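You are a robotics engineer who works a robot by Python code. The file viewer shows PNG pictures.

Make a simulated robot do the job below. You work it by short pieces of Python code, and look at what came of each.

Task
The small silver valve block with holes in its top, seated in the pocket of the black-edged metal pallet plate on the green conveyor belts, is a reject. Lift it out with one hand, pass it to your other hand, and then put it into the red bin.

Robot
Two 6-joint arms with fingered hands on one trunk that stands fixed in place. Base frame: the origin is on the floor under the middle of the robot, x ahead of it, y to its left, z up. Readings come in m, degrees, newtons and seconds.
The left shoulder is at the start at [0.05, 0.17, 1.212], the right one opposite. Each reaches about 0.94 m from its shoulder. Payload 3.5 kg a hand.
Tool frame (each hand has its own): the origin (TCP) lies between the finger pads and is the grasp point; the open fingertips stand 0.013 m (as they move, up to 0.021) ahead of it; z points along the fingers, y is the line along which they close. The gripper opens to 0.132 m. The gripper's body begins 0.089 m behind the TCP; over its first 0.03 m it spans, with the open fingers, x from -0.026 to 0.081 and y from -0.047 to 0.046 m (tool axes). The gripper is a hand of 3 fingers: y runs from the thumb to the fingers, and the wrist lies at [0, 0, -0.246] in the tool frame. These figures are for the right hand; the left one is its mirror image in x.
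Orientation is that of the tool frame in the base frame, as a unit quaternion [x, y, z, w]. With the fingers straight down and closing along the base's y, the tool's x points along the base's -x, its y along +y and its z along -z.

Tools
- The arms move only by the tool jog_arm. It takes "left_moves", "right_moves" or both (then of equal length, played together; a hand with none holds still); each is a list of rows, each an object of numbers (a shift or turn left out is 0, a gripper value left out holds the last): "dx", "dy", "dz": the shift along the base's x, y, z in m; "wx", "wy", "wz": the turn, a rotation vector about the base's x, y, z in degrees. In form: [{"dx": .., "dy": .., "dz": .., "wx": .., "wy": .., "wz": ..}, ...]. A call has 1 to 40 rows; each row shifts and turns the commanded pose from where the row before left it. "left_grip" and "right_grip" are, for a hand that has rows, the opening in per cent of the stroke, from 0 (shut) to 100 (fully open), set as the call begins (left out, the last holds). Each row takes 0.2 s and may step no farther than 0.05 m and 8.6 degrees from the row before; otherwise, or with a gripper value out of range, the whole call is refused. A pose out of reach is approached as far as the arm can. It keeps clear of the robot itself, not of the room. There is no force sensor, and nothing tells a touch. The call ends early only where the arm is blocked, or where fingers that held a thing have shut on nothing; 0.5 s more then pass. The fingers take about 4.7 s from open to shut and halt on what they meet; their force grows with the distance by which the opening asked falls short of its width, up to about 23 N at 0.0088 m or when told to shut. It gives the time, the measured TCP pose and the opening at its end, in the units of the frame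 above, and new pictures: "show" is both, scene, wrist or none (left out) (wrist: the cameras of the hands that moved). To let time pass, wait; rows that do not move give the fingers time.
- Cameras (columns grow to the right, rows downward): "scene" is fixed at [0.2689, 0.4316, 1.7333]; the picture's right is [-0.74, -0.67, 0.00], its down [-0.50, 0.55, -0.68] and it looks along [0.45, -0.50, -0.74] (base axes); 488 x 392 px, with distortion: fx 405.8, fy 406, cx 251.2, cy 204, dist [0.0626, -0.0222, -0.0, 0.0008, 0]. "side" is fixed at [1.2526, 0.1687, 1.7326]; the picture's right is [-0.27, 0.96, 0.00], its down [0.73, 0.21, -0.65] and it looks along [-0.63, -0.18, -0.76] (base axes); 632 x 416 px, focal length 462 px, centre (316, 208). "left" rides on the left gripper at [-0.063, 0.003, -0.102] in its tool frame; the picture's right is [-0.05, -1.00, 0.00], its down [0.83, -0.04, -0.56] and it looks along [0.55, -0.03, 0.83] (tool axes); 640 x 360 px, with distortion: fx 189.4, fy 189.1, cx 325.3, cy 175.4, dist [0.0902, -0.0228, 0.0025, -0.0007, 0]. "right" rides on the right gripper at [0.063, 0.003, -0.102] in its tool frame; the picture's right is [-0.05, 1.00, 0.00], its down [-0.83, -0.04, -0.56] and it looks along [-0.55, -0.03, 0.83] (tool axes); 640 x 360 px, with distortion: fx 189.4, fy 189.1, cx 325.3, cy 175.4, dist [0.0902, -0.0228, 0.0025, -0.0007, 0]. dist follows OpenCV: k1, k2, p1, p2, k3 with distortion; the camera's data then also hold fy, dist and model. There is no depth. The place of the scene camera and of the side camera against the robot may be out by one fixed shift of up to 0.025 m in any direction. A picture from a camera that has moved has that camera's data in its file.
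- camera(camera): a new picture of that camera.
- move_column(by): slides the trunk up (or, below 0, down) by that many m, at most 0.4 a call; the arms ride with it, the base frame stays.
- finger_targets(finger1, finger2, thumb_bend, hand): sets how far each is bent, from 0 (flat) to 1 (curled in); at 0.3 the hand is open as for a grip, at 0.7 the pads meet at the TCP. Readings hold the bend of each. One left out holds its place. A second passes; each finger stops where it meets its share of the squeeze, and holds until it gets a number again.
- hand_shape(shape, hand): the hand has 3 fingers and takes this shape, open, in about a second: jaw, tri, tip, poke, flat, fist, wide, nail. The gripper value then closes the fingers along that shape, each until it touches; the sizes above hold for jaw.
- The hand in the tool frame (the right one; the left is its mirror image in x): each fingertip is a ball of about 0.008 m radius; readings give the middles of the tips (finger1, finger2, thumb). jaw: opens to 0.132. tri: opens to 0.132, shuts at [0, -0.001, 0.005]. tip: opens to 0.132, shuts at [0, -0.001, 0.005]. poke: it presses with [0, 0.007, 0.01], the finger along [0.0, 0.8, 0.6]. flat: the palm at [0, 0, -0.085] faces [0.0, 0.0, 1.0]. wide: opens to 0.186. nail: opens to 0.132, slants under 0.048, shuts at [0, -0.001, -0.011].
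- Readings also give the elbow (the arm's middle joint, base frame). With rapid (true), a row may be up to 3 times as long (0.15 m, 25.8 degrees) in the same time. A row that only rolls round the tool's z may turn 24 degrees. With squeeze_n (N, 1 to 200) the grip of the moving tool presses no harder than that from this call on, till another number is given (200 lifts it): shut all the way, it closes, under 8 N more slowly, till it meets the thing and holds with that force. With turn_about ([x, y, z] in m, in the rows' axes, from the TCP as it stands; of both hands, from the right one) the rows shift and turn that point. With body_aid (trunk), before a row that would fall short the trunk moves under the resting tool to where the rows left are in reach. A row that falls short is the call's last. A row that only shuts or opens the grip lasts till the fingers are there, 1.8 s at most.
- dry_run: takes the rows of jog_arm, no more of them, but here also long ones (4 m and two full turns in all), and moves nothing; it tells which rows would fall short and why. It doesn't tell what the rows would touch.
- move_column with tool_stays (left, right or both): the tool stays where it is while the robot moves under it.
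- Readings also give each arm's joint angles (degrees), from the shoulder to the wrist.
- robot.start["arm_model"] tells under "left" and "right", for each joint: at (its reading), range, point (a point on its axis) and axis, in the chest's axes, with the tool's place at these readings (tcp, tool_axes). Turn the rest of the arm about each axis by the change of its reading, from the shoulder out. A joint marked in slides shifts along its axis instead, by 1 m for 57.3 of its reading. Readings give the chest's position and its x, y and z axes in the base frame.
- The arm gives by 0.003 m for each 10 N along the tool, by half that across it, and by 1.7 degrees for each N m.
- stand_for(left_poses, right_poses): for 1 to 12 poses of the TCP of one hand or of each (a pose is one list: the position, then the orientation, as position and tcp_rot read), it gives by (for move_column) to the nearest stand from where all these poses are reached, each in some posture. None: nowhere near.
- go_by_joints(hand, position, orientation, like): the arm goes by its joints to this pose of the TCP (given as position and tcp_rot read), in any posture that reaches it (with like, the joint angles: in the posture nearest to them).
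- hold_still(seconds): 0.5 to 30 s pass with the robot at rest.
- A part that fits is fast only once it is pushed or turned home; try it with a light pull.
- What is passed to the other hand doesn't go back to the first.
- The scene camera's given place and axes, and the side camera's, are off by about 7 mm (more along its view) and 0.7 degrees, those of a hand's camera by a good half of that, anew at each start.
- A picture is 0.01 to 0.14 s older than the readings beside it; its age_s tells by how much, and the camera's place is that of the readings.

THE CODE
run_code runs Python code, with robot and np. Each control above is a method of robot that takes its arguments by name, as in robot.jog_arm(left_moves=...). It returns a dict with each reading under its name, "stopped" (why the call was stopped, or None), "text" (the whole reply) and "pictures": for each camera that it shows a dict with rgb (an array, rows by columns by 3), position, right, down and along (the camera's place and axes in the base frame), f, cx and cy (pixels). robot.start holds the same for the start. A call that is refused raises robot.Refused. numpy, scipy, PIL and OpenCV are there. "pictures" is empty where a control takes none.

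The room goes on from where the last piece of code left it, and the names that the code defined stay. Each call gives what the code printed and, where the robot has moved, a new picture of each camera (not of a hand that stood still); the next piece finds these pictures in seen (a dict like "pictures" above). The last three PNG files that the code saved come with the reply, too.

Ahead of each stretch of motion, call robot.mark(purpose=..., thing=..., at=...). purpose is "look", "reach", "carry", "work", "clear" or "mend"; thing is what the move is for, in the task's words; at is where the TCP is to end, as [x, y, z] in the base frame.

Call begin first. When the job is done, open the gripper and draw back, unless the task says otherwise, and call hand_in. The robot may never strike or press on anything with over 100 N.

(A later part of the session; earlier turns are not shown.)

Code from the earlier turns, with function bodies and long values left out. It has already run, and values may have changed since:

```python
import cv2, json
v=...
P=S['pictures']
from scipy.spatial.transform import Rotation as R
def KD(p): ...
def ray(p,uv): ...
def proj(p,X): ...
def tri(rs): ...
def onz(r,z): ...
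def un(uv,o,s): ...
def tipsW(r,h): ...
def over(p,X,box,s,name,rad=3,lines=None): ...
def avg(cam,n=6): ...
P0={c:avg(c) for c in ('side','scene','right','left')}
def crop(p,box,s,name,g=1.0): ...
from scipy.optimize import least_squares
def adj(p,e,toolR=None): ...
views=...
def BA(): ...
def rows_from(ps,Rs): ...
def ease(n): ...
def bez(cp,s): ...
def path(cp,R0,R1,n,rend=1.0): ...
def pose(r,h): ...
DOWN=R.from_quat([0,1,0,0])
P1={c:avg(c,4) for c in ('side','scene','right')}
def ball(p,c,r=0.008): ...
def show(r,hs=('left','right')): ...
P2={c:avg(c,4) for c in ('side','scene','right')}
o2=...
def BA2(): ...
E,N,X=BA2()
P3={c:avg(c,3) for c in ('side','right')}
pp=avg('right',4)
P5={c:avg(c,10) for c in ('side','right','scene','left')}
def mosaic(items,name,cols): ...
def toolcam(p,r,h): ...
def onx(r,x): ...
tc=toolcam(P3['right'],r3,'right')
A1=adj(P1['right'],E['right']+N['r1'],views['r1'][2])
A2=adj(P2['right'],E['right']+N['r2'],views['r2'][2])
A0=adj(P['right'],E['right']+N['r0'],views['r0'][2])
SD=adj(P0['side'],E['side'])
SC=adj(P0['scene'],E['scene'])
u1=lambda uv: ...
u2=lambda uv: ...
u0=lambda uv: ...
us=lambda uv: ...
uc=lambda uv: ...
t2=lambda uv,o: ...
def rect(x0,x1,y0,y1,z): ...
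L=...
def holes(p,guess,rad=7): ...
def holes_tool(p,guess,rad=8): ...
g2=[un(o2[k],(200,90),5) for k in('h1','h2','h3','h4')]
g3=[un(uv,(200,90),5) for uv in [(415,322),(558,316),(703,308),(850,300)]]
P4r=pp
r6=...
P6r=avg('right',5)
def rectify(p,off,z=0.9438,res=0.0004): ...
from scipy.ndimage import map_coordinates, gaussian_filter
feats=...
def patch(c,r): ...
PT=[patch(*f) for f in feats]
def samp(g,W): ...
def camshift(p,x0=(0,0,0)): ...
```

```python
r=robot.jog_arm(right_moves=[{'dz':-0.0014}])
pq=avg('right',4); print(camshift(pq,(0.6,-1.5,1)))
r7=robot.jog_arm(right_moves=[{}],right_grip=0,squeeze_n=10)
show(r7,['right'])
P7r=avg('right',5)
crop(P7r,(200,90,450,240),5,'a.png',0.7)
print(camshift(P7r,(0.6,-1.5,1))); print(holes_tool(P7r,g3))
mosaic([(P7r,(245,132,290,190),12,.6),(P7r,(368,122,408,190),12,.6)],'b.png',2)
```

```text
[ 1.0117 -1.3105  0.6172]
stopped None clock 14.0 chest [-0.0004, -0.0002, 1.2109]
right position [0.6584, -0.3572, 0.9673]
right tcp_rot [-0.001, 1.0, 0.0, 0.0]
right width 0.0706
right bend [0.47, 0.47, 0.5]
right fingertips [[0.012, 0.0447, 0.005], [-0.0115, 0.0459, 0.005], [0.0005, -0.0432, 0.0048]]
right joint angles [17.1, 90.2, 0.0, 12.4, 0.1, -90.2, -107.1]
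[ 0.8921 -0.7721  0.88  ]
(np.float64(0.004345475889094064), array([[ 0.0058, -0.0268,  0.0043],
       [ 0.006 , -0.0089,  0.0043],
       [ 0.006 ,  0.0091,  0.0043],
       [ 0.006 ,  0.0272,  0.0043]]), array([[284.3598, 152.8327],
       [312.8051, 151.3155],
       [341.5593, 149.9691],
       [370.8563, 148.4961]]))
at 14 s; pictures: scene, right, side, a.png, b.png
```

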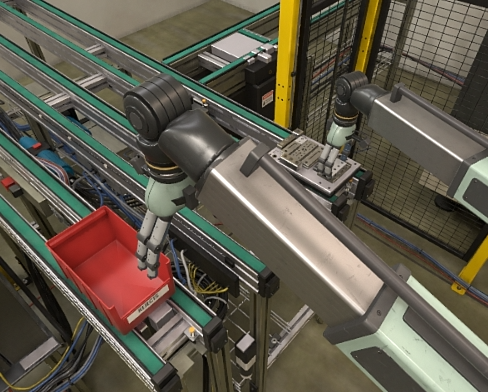

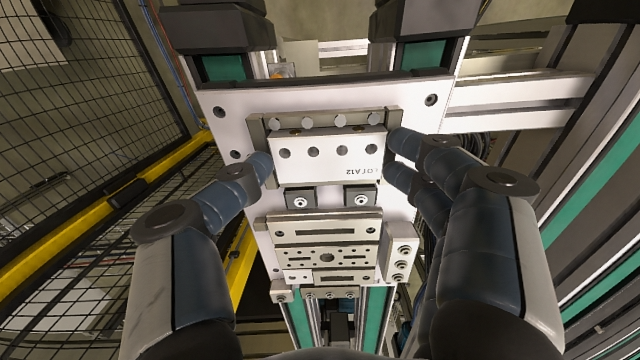

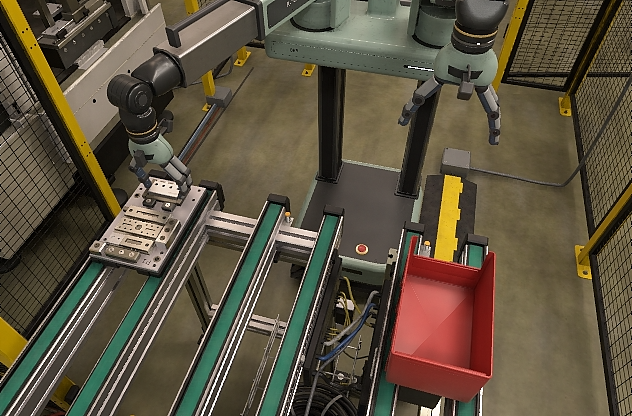

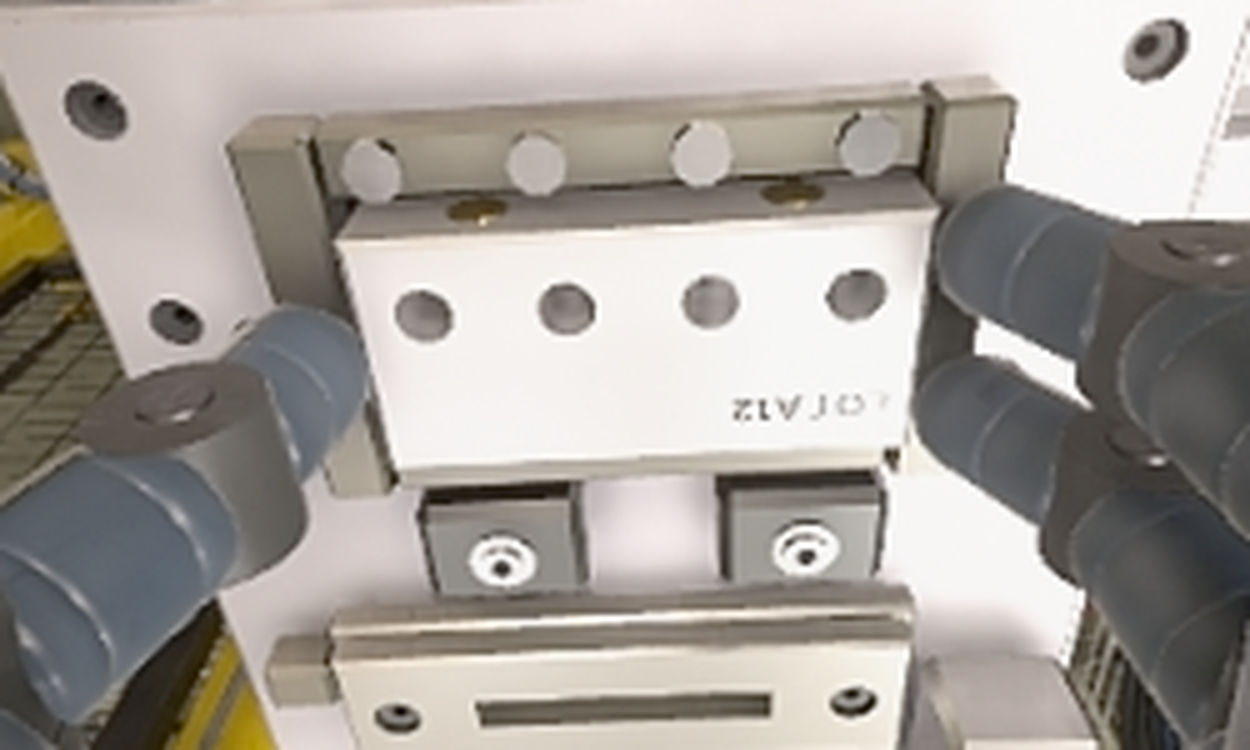

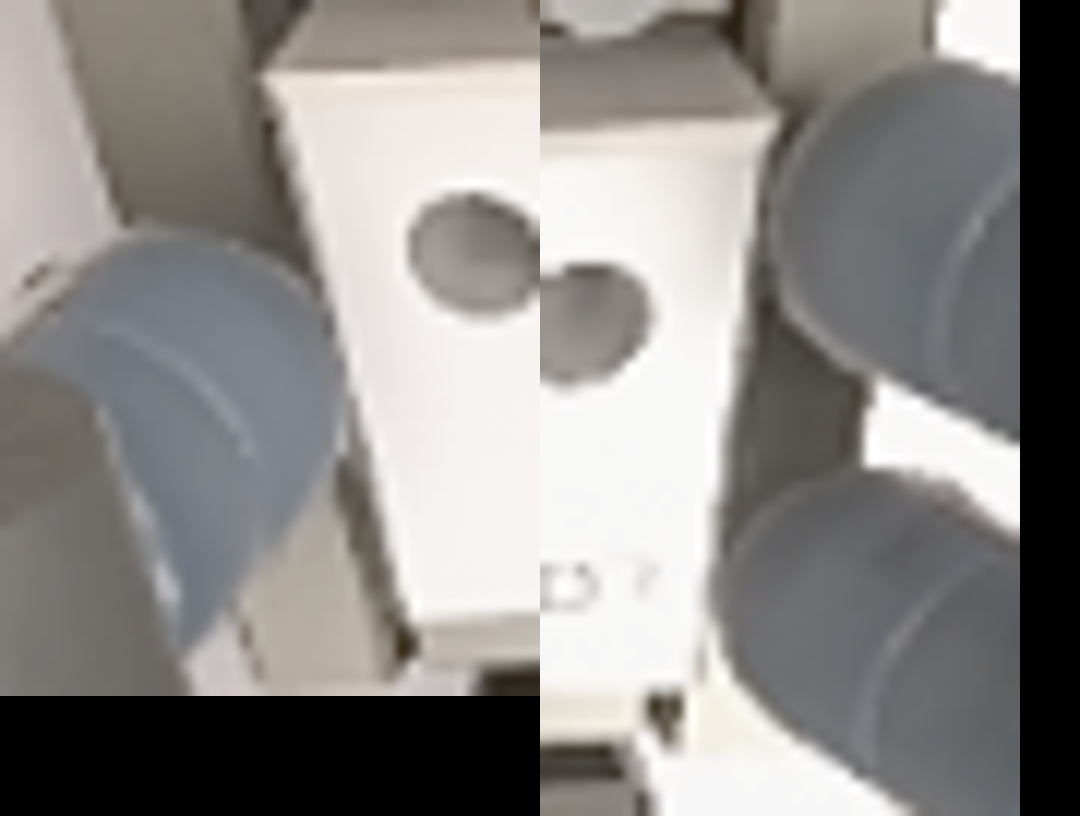

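```python
r8=robot.jog_arm(right_moves=[{'dz':0.0005}]*4)
show(r8,['right'])
P8r=avg('right',5)
crop(P8r,(200,90,450,240),5,'a.png',0.7)
print(camshift(P8r,(0.6,-1.5,3))); print(holes_tool(P8r,g3))
mosaic([(P8r,(245,132,290,190),12,.6),(P8r,(368,122,408,190),12,.6)],'b.png',2)
```

```text
stopped None clock 14.9 chest [0.0, -0.0004, 1.2114]
right position [0.6584, -0.3571, 0.9674]
right tcp_rot [-0.001, 1.0, 0.0, 0.0]
right width 0.0706
right bend [0.47, 0.47, 0.5]
right fingertips [[0.012, 0.0447, 0.005], [-0.0115, 0.0459, 0.005], [0.0005, -0.0432, 0.0048]]
right joint angles [17.1, 90.2, 0.0, 12.3, 0.1, -90.2, -107.1]
[ 0.8815 -0.6531  0.9993]
(np.float64(0.004218107517093145), array([[ 0.0058, -0.027 ,  0.0042],
       [ 0.006 , -0.0091,  0.0042],
       [ 0.0061,  0.009 ,  0.0042],
       [ 0.006 ,  0.027 ,  0.0042]]), array([[283.992 , 152.8685],
       [312.5513, 151.3254],
       [341.3776, 149.9771],
       [370.5584, 148.5865]]))
at 15 s; pictures: scene, side, a.png, b.png
```

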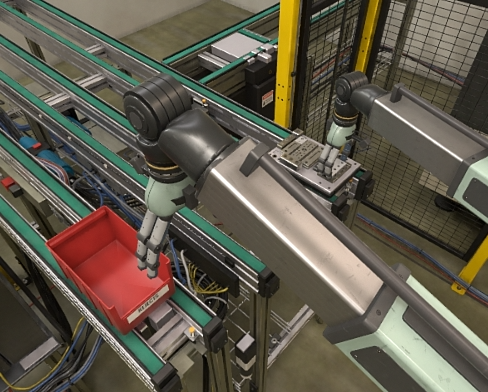

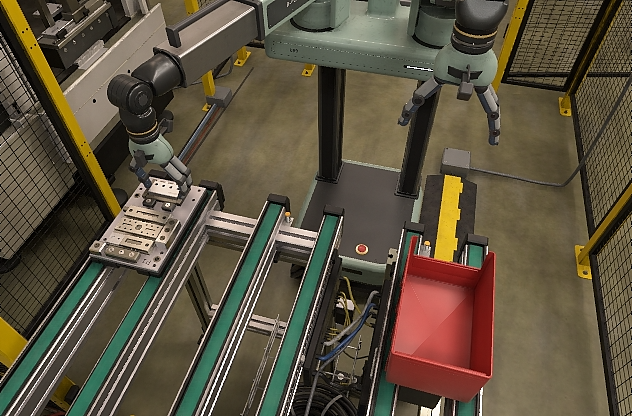

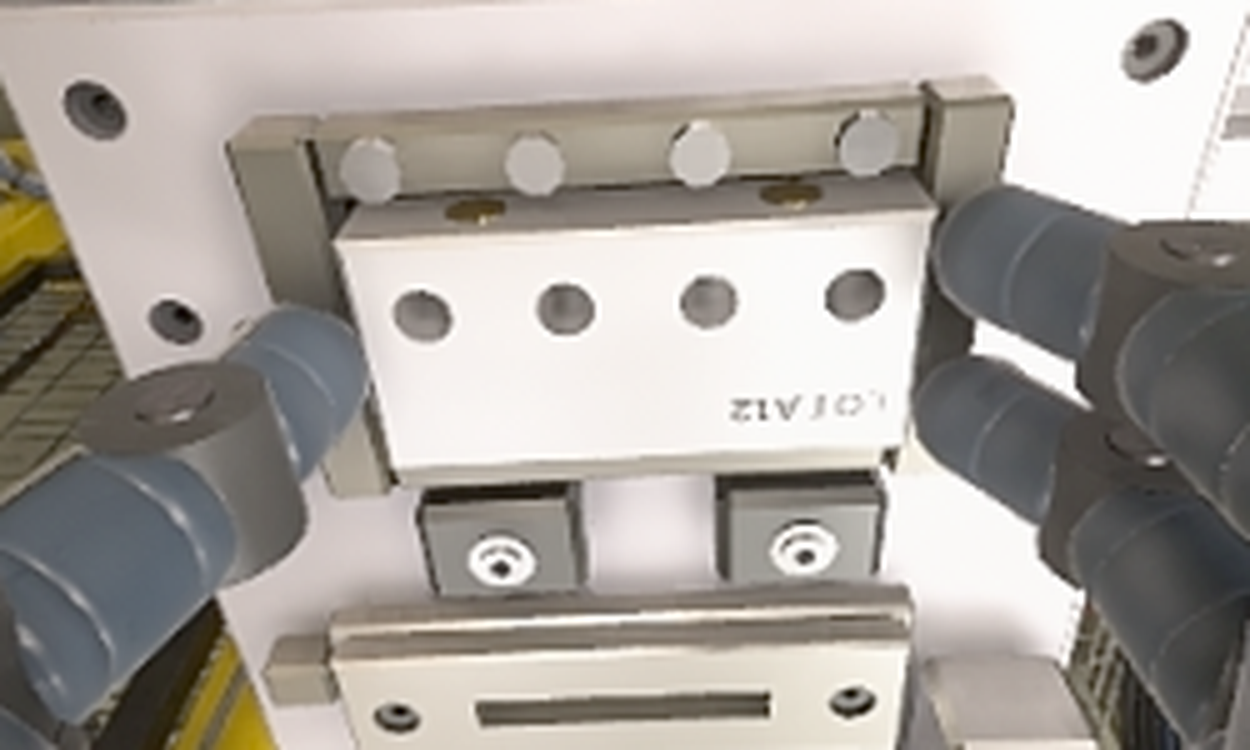

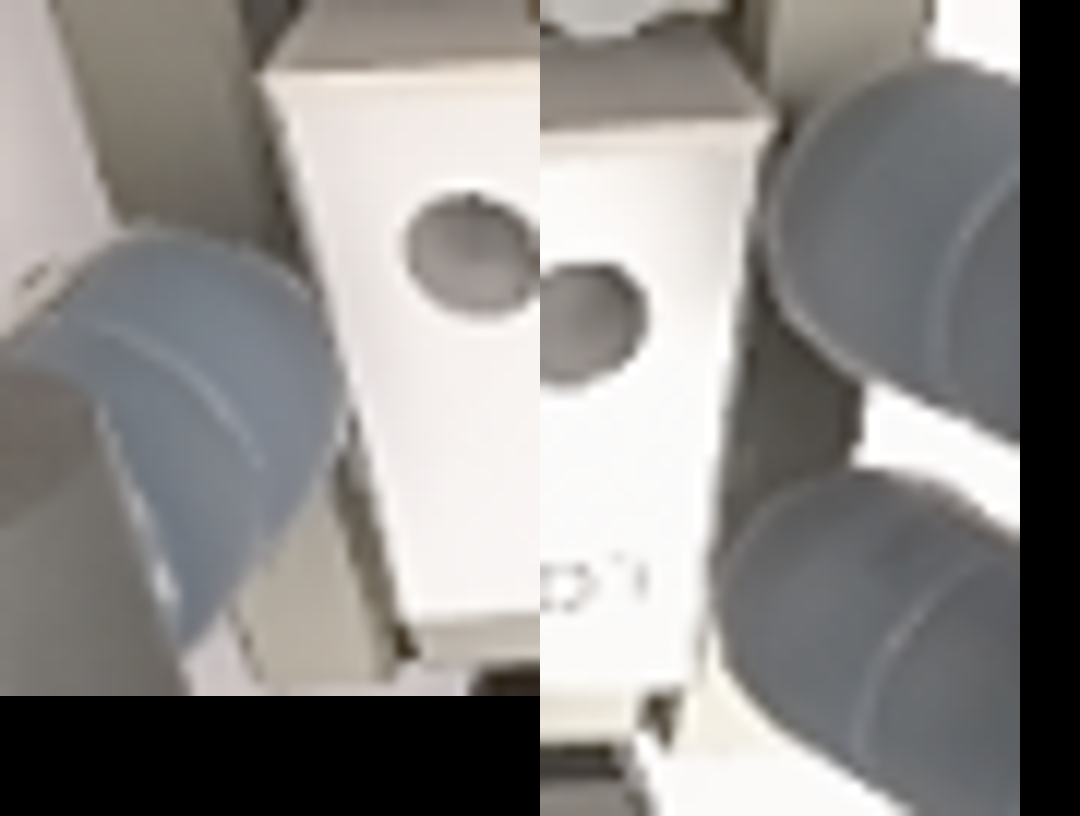

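```python
robot.mark(purpose='mend',thing='silver valve block',at=[0.6585,-0.358,0.9733])
r=robot.jog_arm(right_moves=[{},{'dz':0.0013},{'dz':0.0018},{'dz':0.001}],right_grip=57)
show(r,['right'])
pq=avg('right',4); print(camshift(pq,(0.6,-1.5,7)))
g5=[un(uv,(200,90),5) for uv in [(432,292),(570,286),(709,280),(848,272)]]
print(holes_tool(pq,g5))
crop(pq,(200,90,450,240),5,'a.png',0.7)
```

```text
stopped None clock 16.5 chest [-0.0005, -0.0004, 1.2115]
right position [0.6584, -0.359, 0.9724]
right tcp_rot [-0.001, 1.0, -0.001, 0.0]
right width 0.0759
right bend [0.47, 0.47, 0.47]
right fingertips [[0.0124, 0.0456, 0.0049], [-0.0117, 0.0459, 0.0055], [-0.0006, -0.0476, 0.0038]]
right joint angles [17.2, 90.7, 0.0, 12.4, 0.0, -90.7, -107.2]
[ 1.0587 -1.7438  5.7325]
(np.float64(0.008877548373995917), array([[ 0.0062, -0.0261,  0.0089],
       [ 0.0062, -0.0081,  0.0089],
       [ 0.0064,  0.0099,  0.0089],
       [ 0.0064,  0.028 ,  0.0089]]), array([[286.7045, 149.048 ],
       [314.4802, 147.8694],
       [342.2771, 146.2566],
       [370.7673, 144.7924]]))
at 16 s; pictures: scene, right, side, a.png
```

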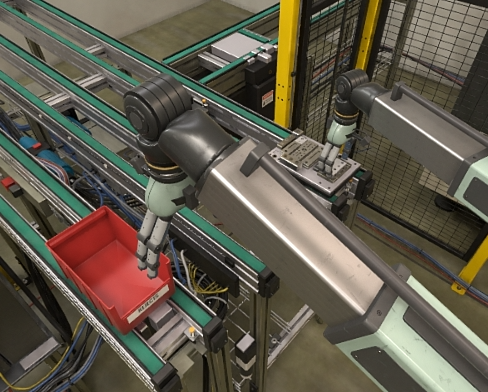

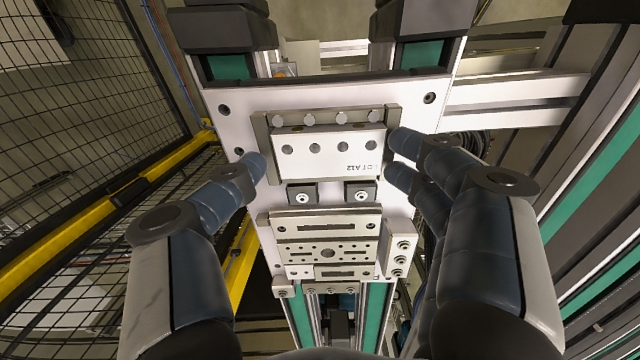

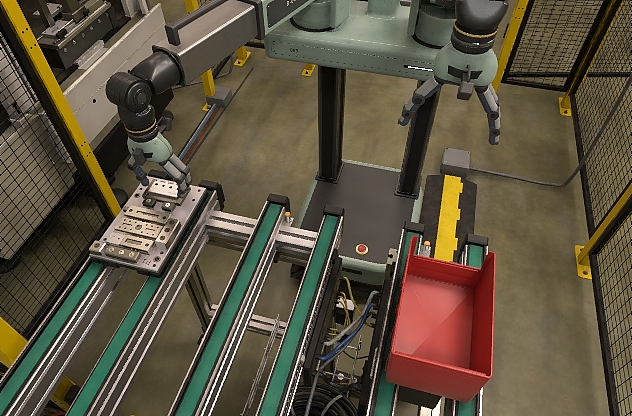

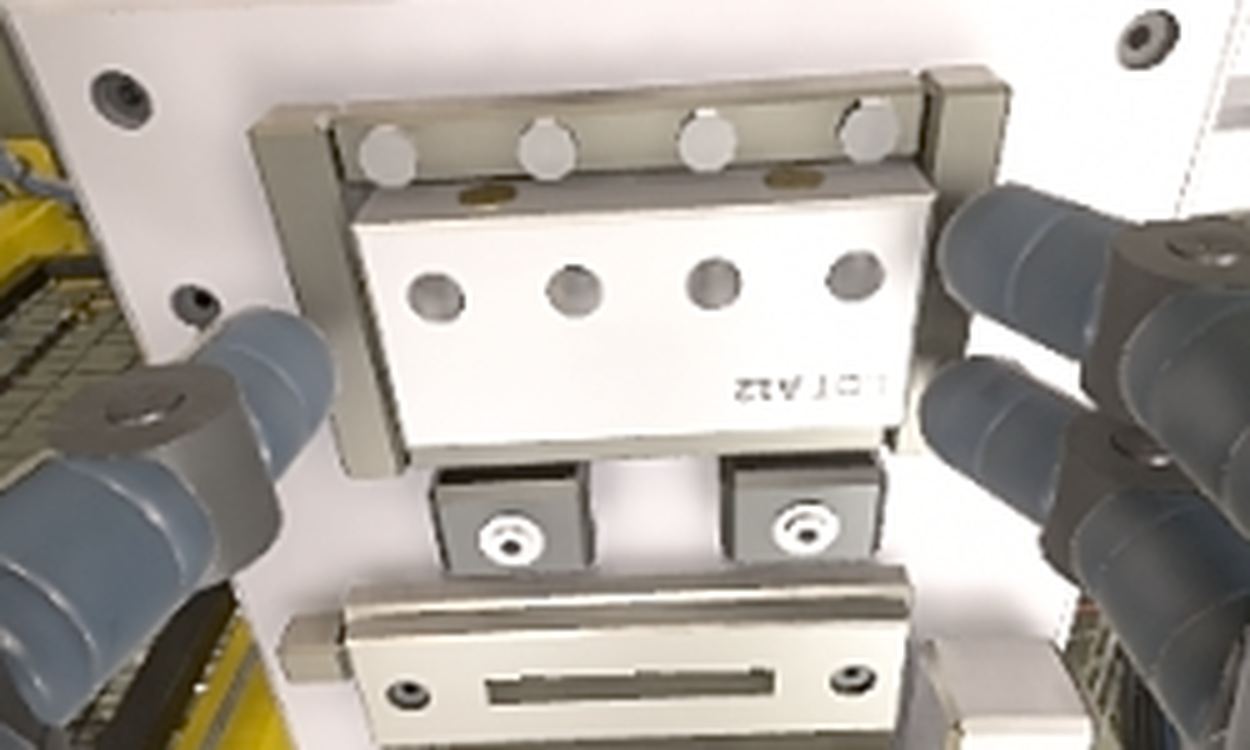

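```python
r9=robot.jog_arm(right_moves=[{}],right_grip=0,squeeze_n=14)
show(r9,['right'])
P9r=avg('right',5); print(camshift(P9r,(0.6,-1.5,7)))
print(holes_tool(P9r,g5[1:3]))
crop(P9r,(200,90,450,240),5,'a.png',0.7)
P9s=avg('side',6); crop(P9s,(135,165,200,215),16,'b.png',0.7)
```

```text
stopped None clock 18.0 chest [0.0001, -0.0008, 1.2103]
right position [0.6579, -0.358, 0.9735]
right tcp_rot [-0.001, 1.0, 0.001, 0.0]
right width 0.052
right bend [0.54, 0.54, 0.55]
right fingertips [[0.0123, 0.0351, 0.0044], [-0.0114, 0.035, 0.0047], [0.0005, -0.0328, 0.0039]]
right joint angles [17.2, 90.8, 0.0, 12.4, 0.2, -90.8, -107.2]
[ 1.0878 -1.2174  7.6673]
(np.float64(0.011538349907490572), array([[ 0.0059, -0.011 ,  0.0115],
       [ 0.006 ,  0.007 ,  0.0115]]), array([[310.301 , 146.6366],
       [337.6331, 145.2635]]))
at 18 s; pictures: scene, right, side, a.png, b.png
```

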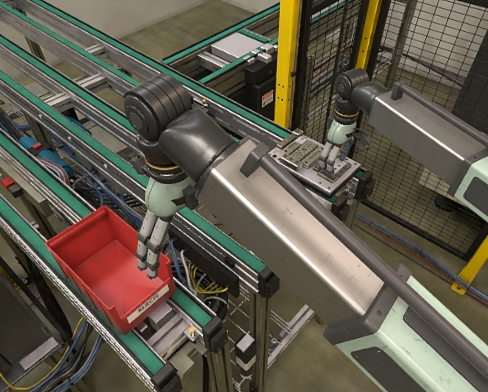

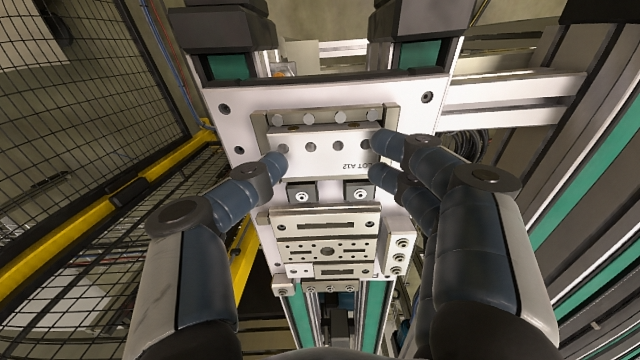

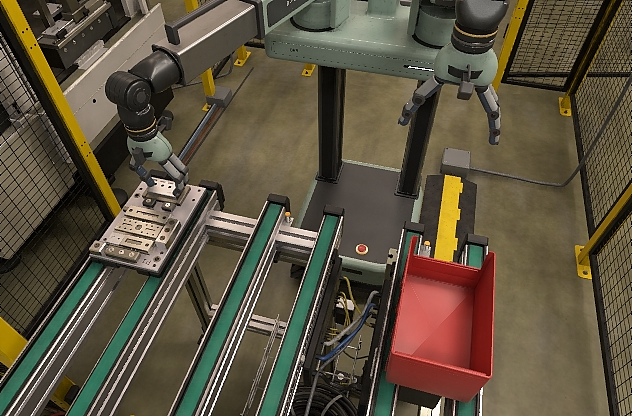

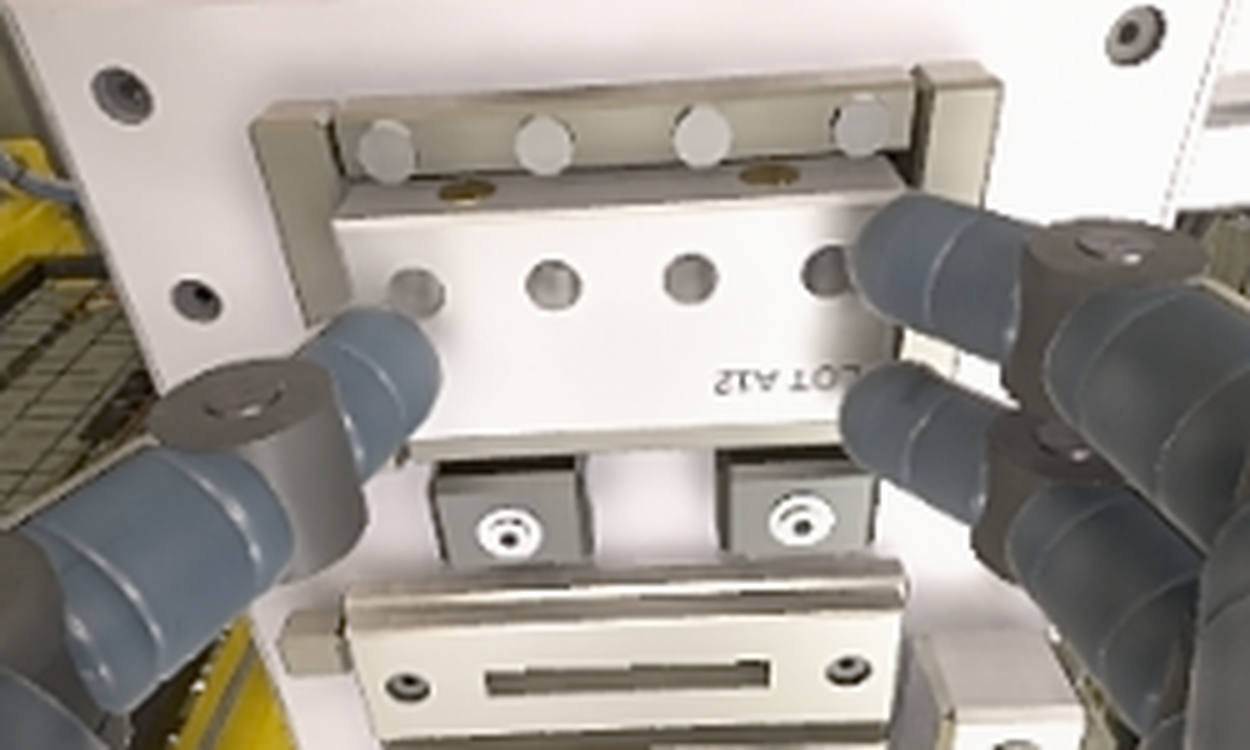

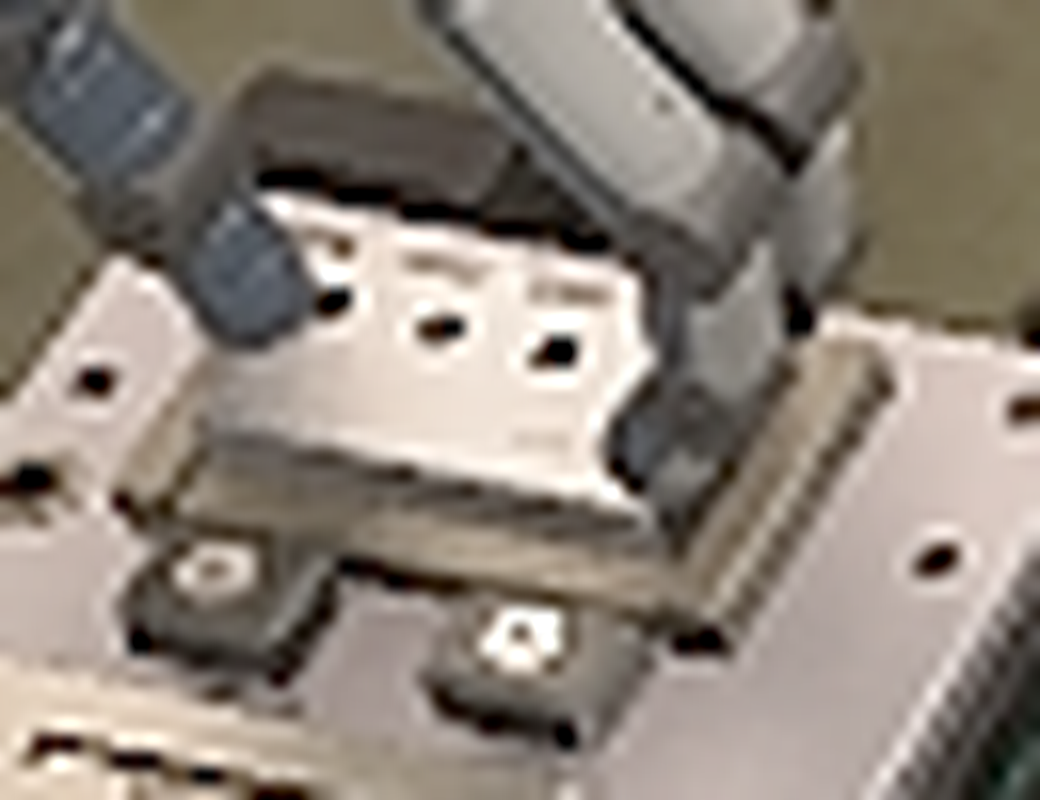

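```python
robot.mark(purpose='carry',thing='silver valve block',at=[0.658,-0.358,0.980])
r10=robot.jog_arm(right_moves=[{'dz':d} for d in (0.001,0.0015,0.002,0.002,0.001)])
show(r10,['right'])
P10r=avg('right',5); print(camshift(P10r,(0.6,-1.5,13)))
print(holes_tool(P10r,g5[1:3]))
crop(P10r,(200,90,450,240),5,'a.png',0.7)
P10s=avg('side',6); crop(P10s,(135,165,200,215),16,'b.png',0.7)
```

```text
stopped None clock 19.4 chest [0.0005, -0.001, 1.2103]
right position [0.6582, -0.3581, 0.9796]
right tcp_rot [-0.001, 1.0, 0.0, 0.0]
right width 0.0508
right bend [0.54, 0.54, 0.55]
right fingertips [[0.0123, 0.0351, 0.0044], [-0.0114, 0.035, 0.0047], [0.0005, -0.0328, 0.0039]]
right joint angles [17.2, 91.3, 0.0, 12.4, 0.0, -91.3, -107.2]
[ 0.3706 -1.6369 12.8421]
(np.float64(0.011940572905305466), array([[ 0.0059, -0.011 ,  0.0119],
       [ 0.0059,  0.007 ,  0.0119]]), array([[310.2871, 146.4684],
       [337.5394, 145.167 ]]))
at 19 s; pictures: scene, right, side, a.png, b.png
```

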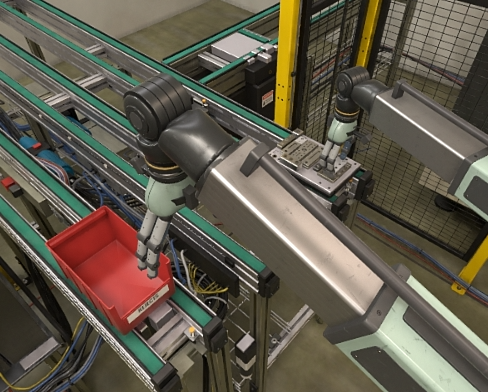

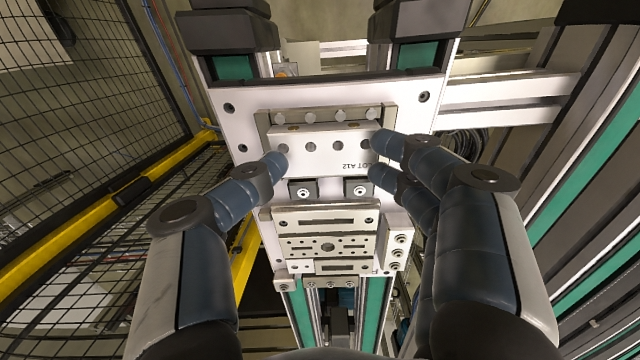

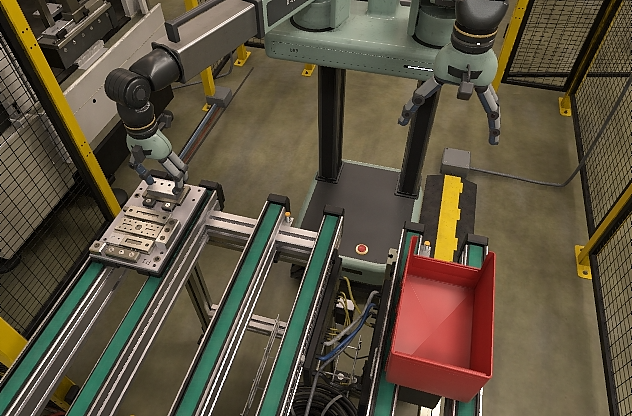

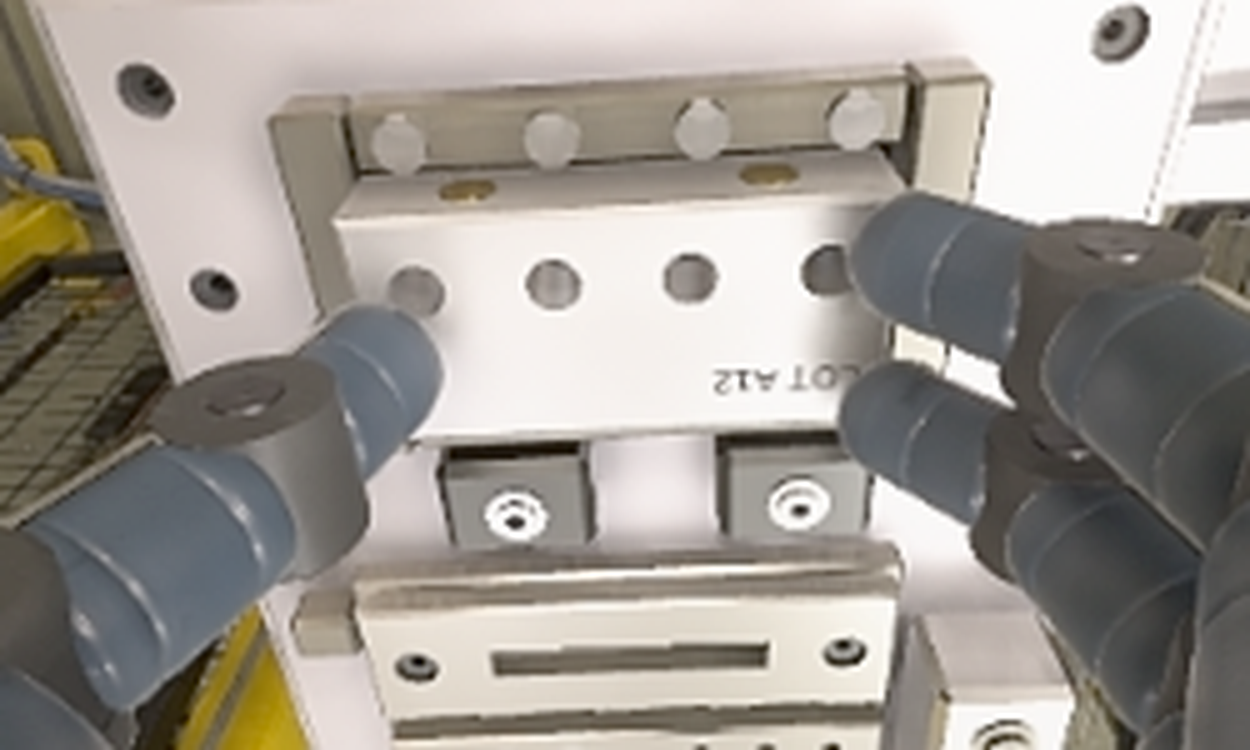

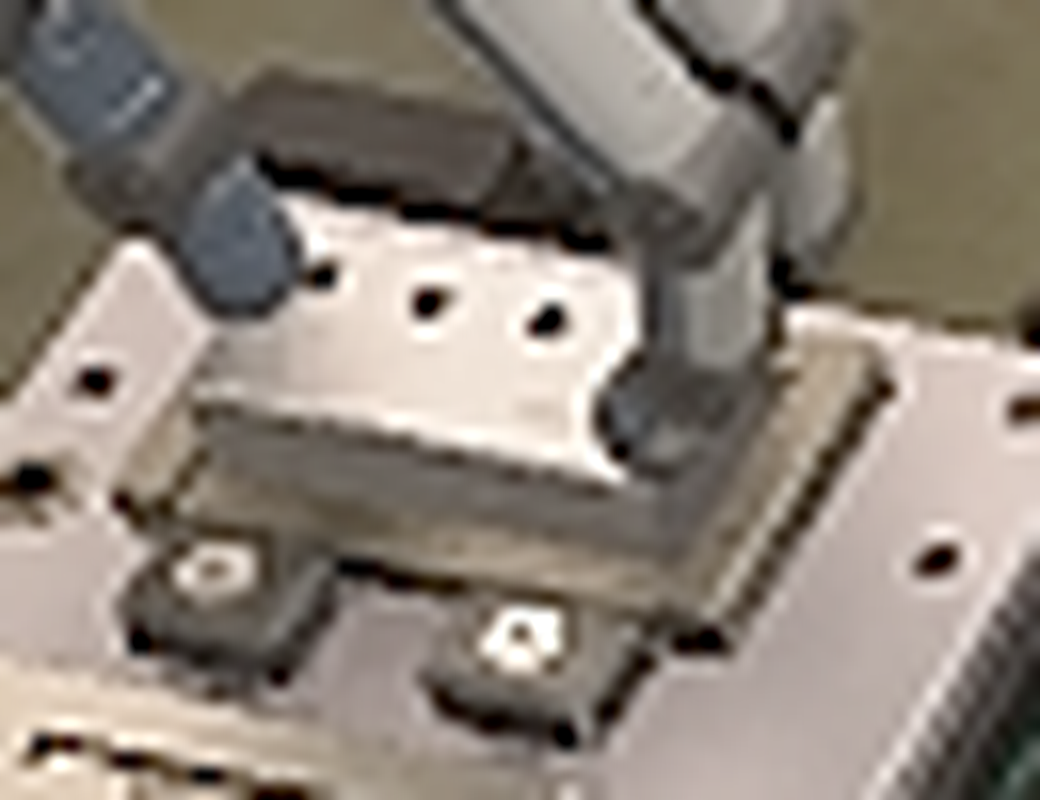

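```python
r11=robot.hold_still(seconds=1.5)
P11r=avg('right',8); P11s=avg('side',4)
print(r11['clock'],r11['right_width'],holes_tool(P11r,g5[1:3]))
def ecc(a,b,box):
    f=lambda p:p['rgb'].astype(np.float32).mean(2)[box[1]:box[3],box[0]:box[2]]
    return cv2.findTransformECC(f(a),f(b),np.eye(2,3,dtype=np.float32),cv2.MOTION_TRANSLATION,(3,100,1e-7),None,3)[1][:,2]
print(ecc(P9r,P10r,(297,130,352,160)),ecc(P10r,P11r,(297,130,352,160)))
def Rax(y,z):
    y=np.array(y,float);z=np.array(z,float); return R.from_matrix(np.c_[np.cross(y,z),y,z])
RH=Rax([0,0,1],[0,1,0]); LH=Rax([1,0,0],[0,-1,0])
pr,Qr=pose(r11,'right'); pl,Ql=pose(r11,'left')
HR=np.array([0.60,-0.03,1.22]); HL=HR+[0,0.085,-0.002]
def sm(t): t=np.clip(t,0,1); return t*t*(3-2*t)
n=26; t=np.linspace(0,1,n+1); Wv=np.array([0,0,0.246])
# right: straight up first, then swing about the wrist
w0=pr-DOWN.apply(Wv); w1=HR-RH.apply(Wv); lift=0.05
s=sm((t-0.14)/0.86); RsR=[R.from_rotvec([np.pi/2*a,0,0])*DOWN for a in s]
psR=[w0+np.array([0,0,lift])*sm(tt/0.30)+(w1-w0-[0,0,lift])*a+Q.apply(Wv) for tt,a,Q in zip(t,s,RsR)]
w0=pl-DOWN.apply(Wv); w1=HL-LH.apply(Wv); s=sm(t); wv=(LH*DOWN.inv()).as_rotvec()
RsL=[R.from_rotvec([-np.pi/2*a,0,0])*R.from_rotvec([0,0,-np.pi/2*a])*DOWN for a in s]
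print((RsL[-1]*LH.inv()).magnitude())
psL=[w0+(w1-w0)*a+Q.apply(Wv) for a,Q in zip(s,RsL)]
print(np.c_[psR,psL])
rowsR=rows_from(psR,RsR); rowsL=rows_from(psL,RsL)
print(max(np.linalg.norm([q['wx'],q['wy'],q['wz']]) for q in rowsL+rowsR))
print(robot.dry_run(left_moves=rowsL,right_moves=rowsR)['text'])
print(robot.dry_run(left_moves=rowsL+[{'dy':-0.03}]*2,right_moves=rowsR+[{}]*2)['text'])
```

```text
20.9 0.0508 (np.float64(0.011906062345050455), array([[ 0.0059, -0.011 ,  0.0119],
       [ 0.0059,  0.007 ,  0.0119]]), array([[310.2951, 146.4669],
       [337.5554, 145.1469]]))
[-0.0462 -0.1748] [ 0.0283 -0.006 ]
3.1401849173675503e-16
[[ 0.6581 -0.3581  0.9797  0.6091  0.2125  1.2203]
 [ 0.6581 -0.3581  0.982   0.6091  0.2112  1.2192]
 [ 0.6581 -0.3581  0.9879  0.6089  0.2075  1.2162]
 [ 0.6581 -0.3581  0.9962  0.6088  0.2015  1.2116]
 [ 0.6581 -0.3577  1.0056  0.6085  0.1936  1.2057]
 [ 0.6575 -0.3531  1.0144  0.6082  0.1838  1.1991]
 [ 0.6563 -0.3435  1.0215  0.6079  0.1726  1.1923]
 [ 0.6546 -0.3296  1.026   0.6075  0.1602  1.1856]
 [ 0.6523 -0.3118  1.0272  0.607   0.1471  1.1796]
 [ 0.6497 -0.2907  1.028   0.6066  0.1335  1.1745]
 [ 0.6467 -0.2672  1.0304  0.6061  0.1198  1.1707]
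 [ 0.6434 -0.2418  1.0348  0.6056  0.1066  1.1683]
 [ 0.6398 -0.2155  1.0416  0.6051  0.0941  1.1675]
 [ 0.6361 -0.189   1.0509  0.6045  0.0828  1.1682]
 [ 0.6322 -0.1632  1.0626  0.604   0.0729  1.1703]
 [ 0.6283 -0.1388  1.0766  0.6035  0.0646  1.1737]
 [ 0.6245 -0.1165  1.0923  0.603   0.0581  1.1781]
 [ 0.6207 -0.0966  1.1094  0.6025  0.0534  1.1831]
 [ 0.617  -0.0795  1.1272  0.6021  0.0503  1.1886]
 [ 0.6135 -0.0653  1.145   0.6016  0.0488  1.1943]
 [ 0.6103 -0.054   1.1622  0.6012  0.0486  1.1997]
 [ 0.6074 -0.0454  1.1781  0.6009  0.0493  1.2048]
 [ 0.6049 -0.0391  1.1921  0.6006  0.0506  1.2092]
 [ 0.6029 -0.0348  1.2038  0.6003  0.0521  1.2129]
 [ 0.6013 -0.032   1.2125  0.6002  0.0536  1.2157]
 [ 0.6003 -0.0305  1.2181  0.6     0.0546  1.2174]
 [ 0.6    -0.03    1.22    0.6     0.055   1.218 ]]
7.327299285604352
every row is in reach
left fingertips at the last pose, as now bent (base frame): [[0.672, 0.051, 1.231], [0.673, 0.051, 1.207], [0.524, 0.052, 1.219]]
right fingertips at the last pose, as now bent (base frame): [[0.588, -0.024, 1.255], [0.612, -0.024, 1.255], [0.6, -0.025, 1.187]]
every row is in reach
left fingertips at the last pose, as now bent (base frame): [[0.672, -0.009, 1.231], [0.673, -0.009, 1.207], [0.524, -0.008, 1.219]]
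right fingertips at the last pose, as now bent (base frame): [[0.588, -0.024, 1.255], [0.612, -0.024, 1.255], [0.6, -0.025, 1.187]]
at 21 s; pictures: scene, side
```

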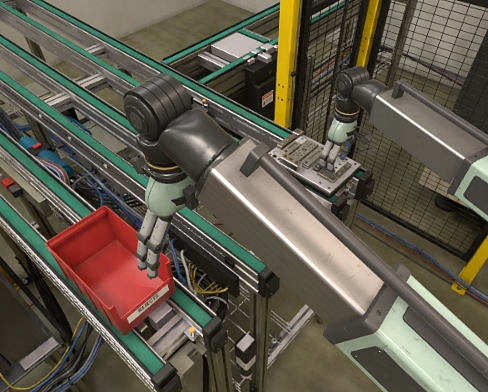

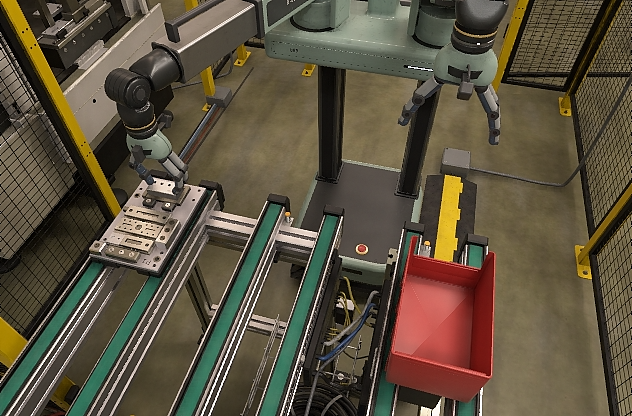

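```python
robot.mark(purpose='carry',thing='silver valve block',at=HR.tolist())
r12=robot.jog_arm(left_moves=rowsL,right_moves=rowsR,left_grip=42)
show(r12)
P12={c:avg(c,5) for c in ('side','right','left')}
print(ecc(P11r,P12['right'],(297,130,352,160)))
crop(P12['left'],(180,50,470,260),4,'a.png',0.7)
crop(P12['right'],(180,50,470,260),4,'b.png',0.7)
u,v=proj(adj(P12['side'],E['side']),[0.6,0.01,1.22])[0].astype(int); sb=(u-60,v-45,u+60,v+45); print(sb)
crop(P12['side'],sb,9,'c.png',0.7)
```

```text
stopped stopped in row 5 (right hand): the held thing left the tool; the commanded pose is now the measured one clock 22.4 chest [0.0004, -0.001, 1.2103]
left position [0.6076, 0.1903, 1.2029]
left tcp_rot [0.059, 0.997, -0.059, 0.004]
left width 0.0607
left bend [0.53, 0.53, 0.51]
left fingertips [[-0.0114, 0.0372, 0.0072], [0.0126, 0.038, 0.006], [-0.0004, -0.0411, 0.0043]]
left joint angles [5.1, 112.9, 0.0, 10.7, 7.4, -113.3, 80.9]
right position [0.6574, -0.3553, 1.0078]
right tcp_rot [-0.001, 1.0, -0.001, 0.0]
right width 0.0165
right bend [0.64, 0.64, 0.66]
right fingertips [[0.0126, 0.0184, 0.0055], [-0.0111, 0.0177, 0.0053], [0.0003, -0.0165, 0.0035]]
right joint angles [17.0, 93.9, 0.0, 12.4, 0.0, -93.9, -107.0]
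Traceback (most recent call last):
  File "code26", line 6, in <module>
    print(ecc(P11r,P12['right'],(297,130,352,160)))
          ~~~^^^^^^^^^^^^^^^^^^^^^^^^^^^^^^^^^^^^^
  File "code25", line 7, in ecc
    return cv2.findTransformECC(f(a),f(b),np.eye(2,3,dtype=np.float32),cv2.MOTION_TRANSLATION,(3,100,1e-7),None,3)[1][:,2]
           ~~~~~~~~~~~~~~~~~~~~^^^^^^^^^^^^^^^^^^^^^^^^^^^^^^^^^^^^^^^^^^^^^^^^^^^^^^^^^^^^^^^^^^^^^^^^^^^^^^^^^^^
cv2.error: OpenCV(4.12.0) /io/opencv/modules/video/src/ecc.cpp:574: error: (-7:Iterations do not converge) NaN encountered. in function 'findTransformECC'
at 23 s; pictures: scene, right, left, side
```

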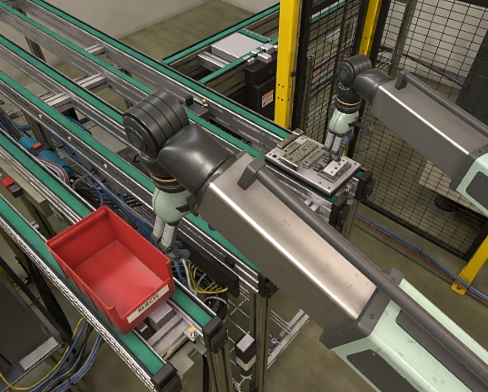

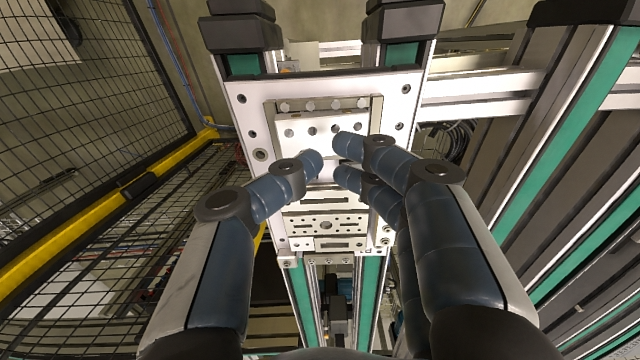

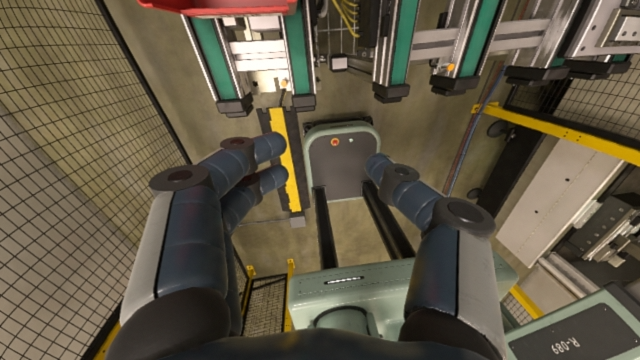

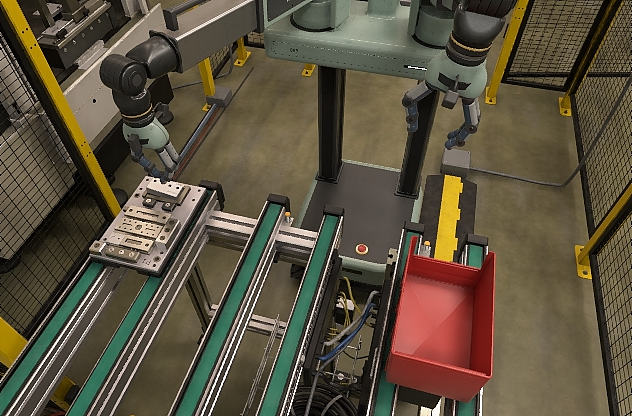

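```python
P12['scene']=avg('scene',6)
crop(P12['right'],(235,75,415,195),6,'a.png',1)
crop(P12['side'],(135,165,200,218),16,'b.png',0.8)
crop(P12['scene'],(305,148,365,195),16,'c.png',0.8)
```

```text
at 23 s; pictures: a.png, b.png, c.png
```

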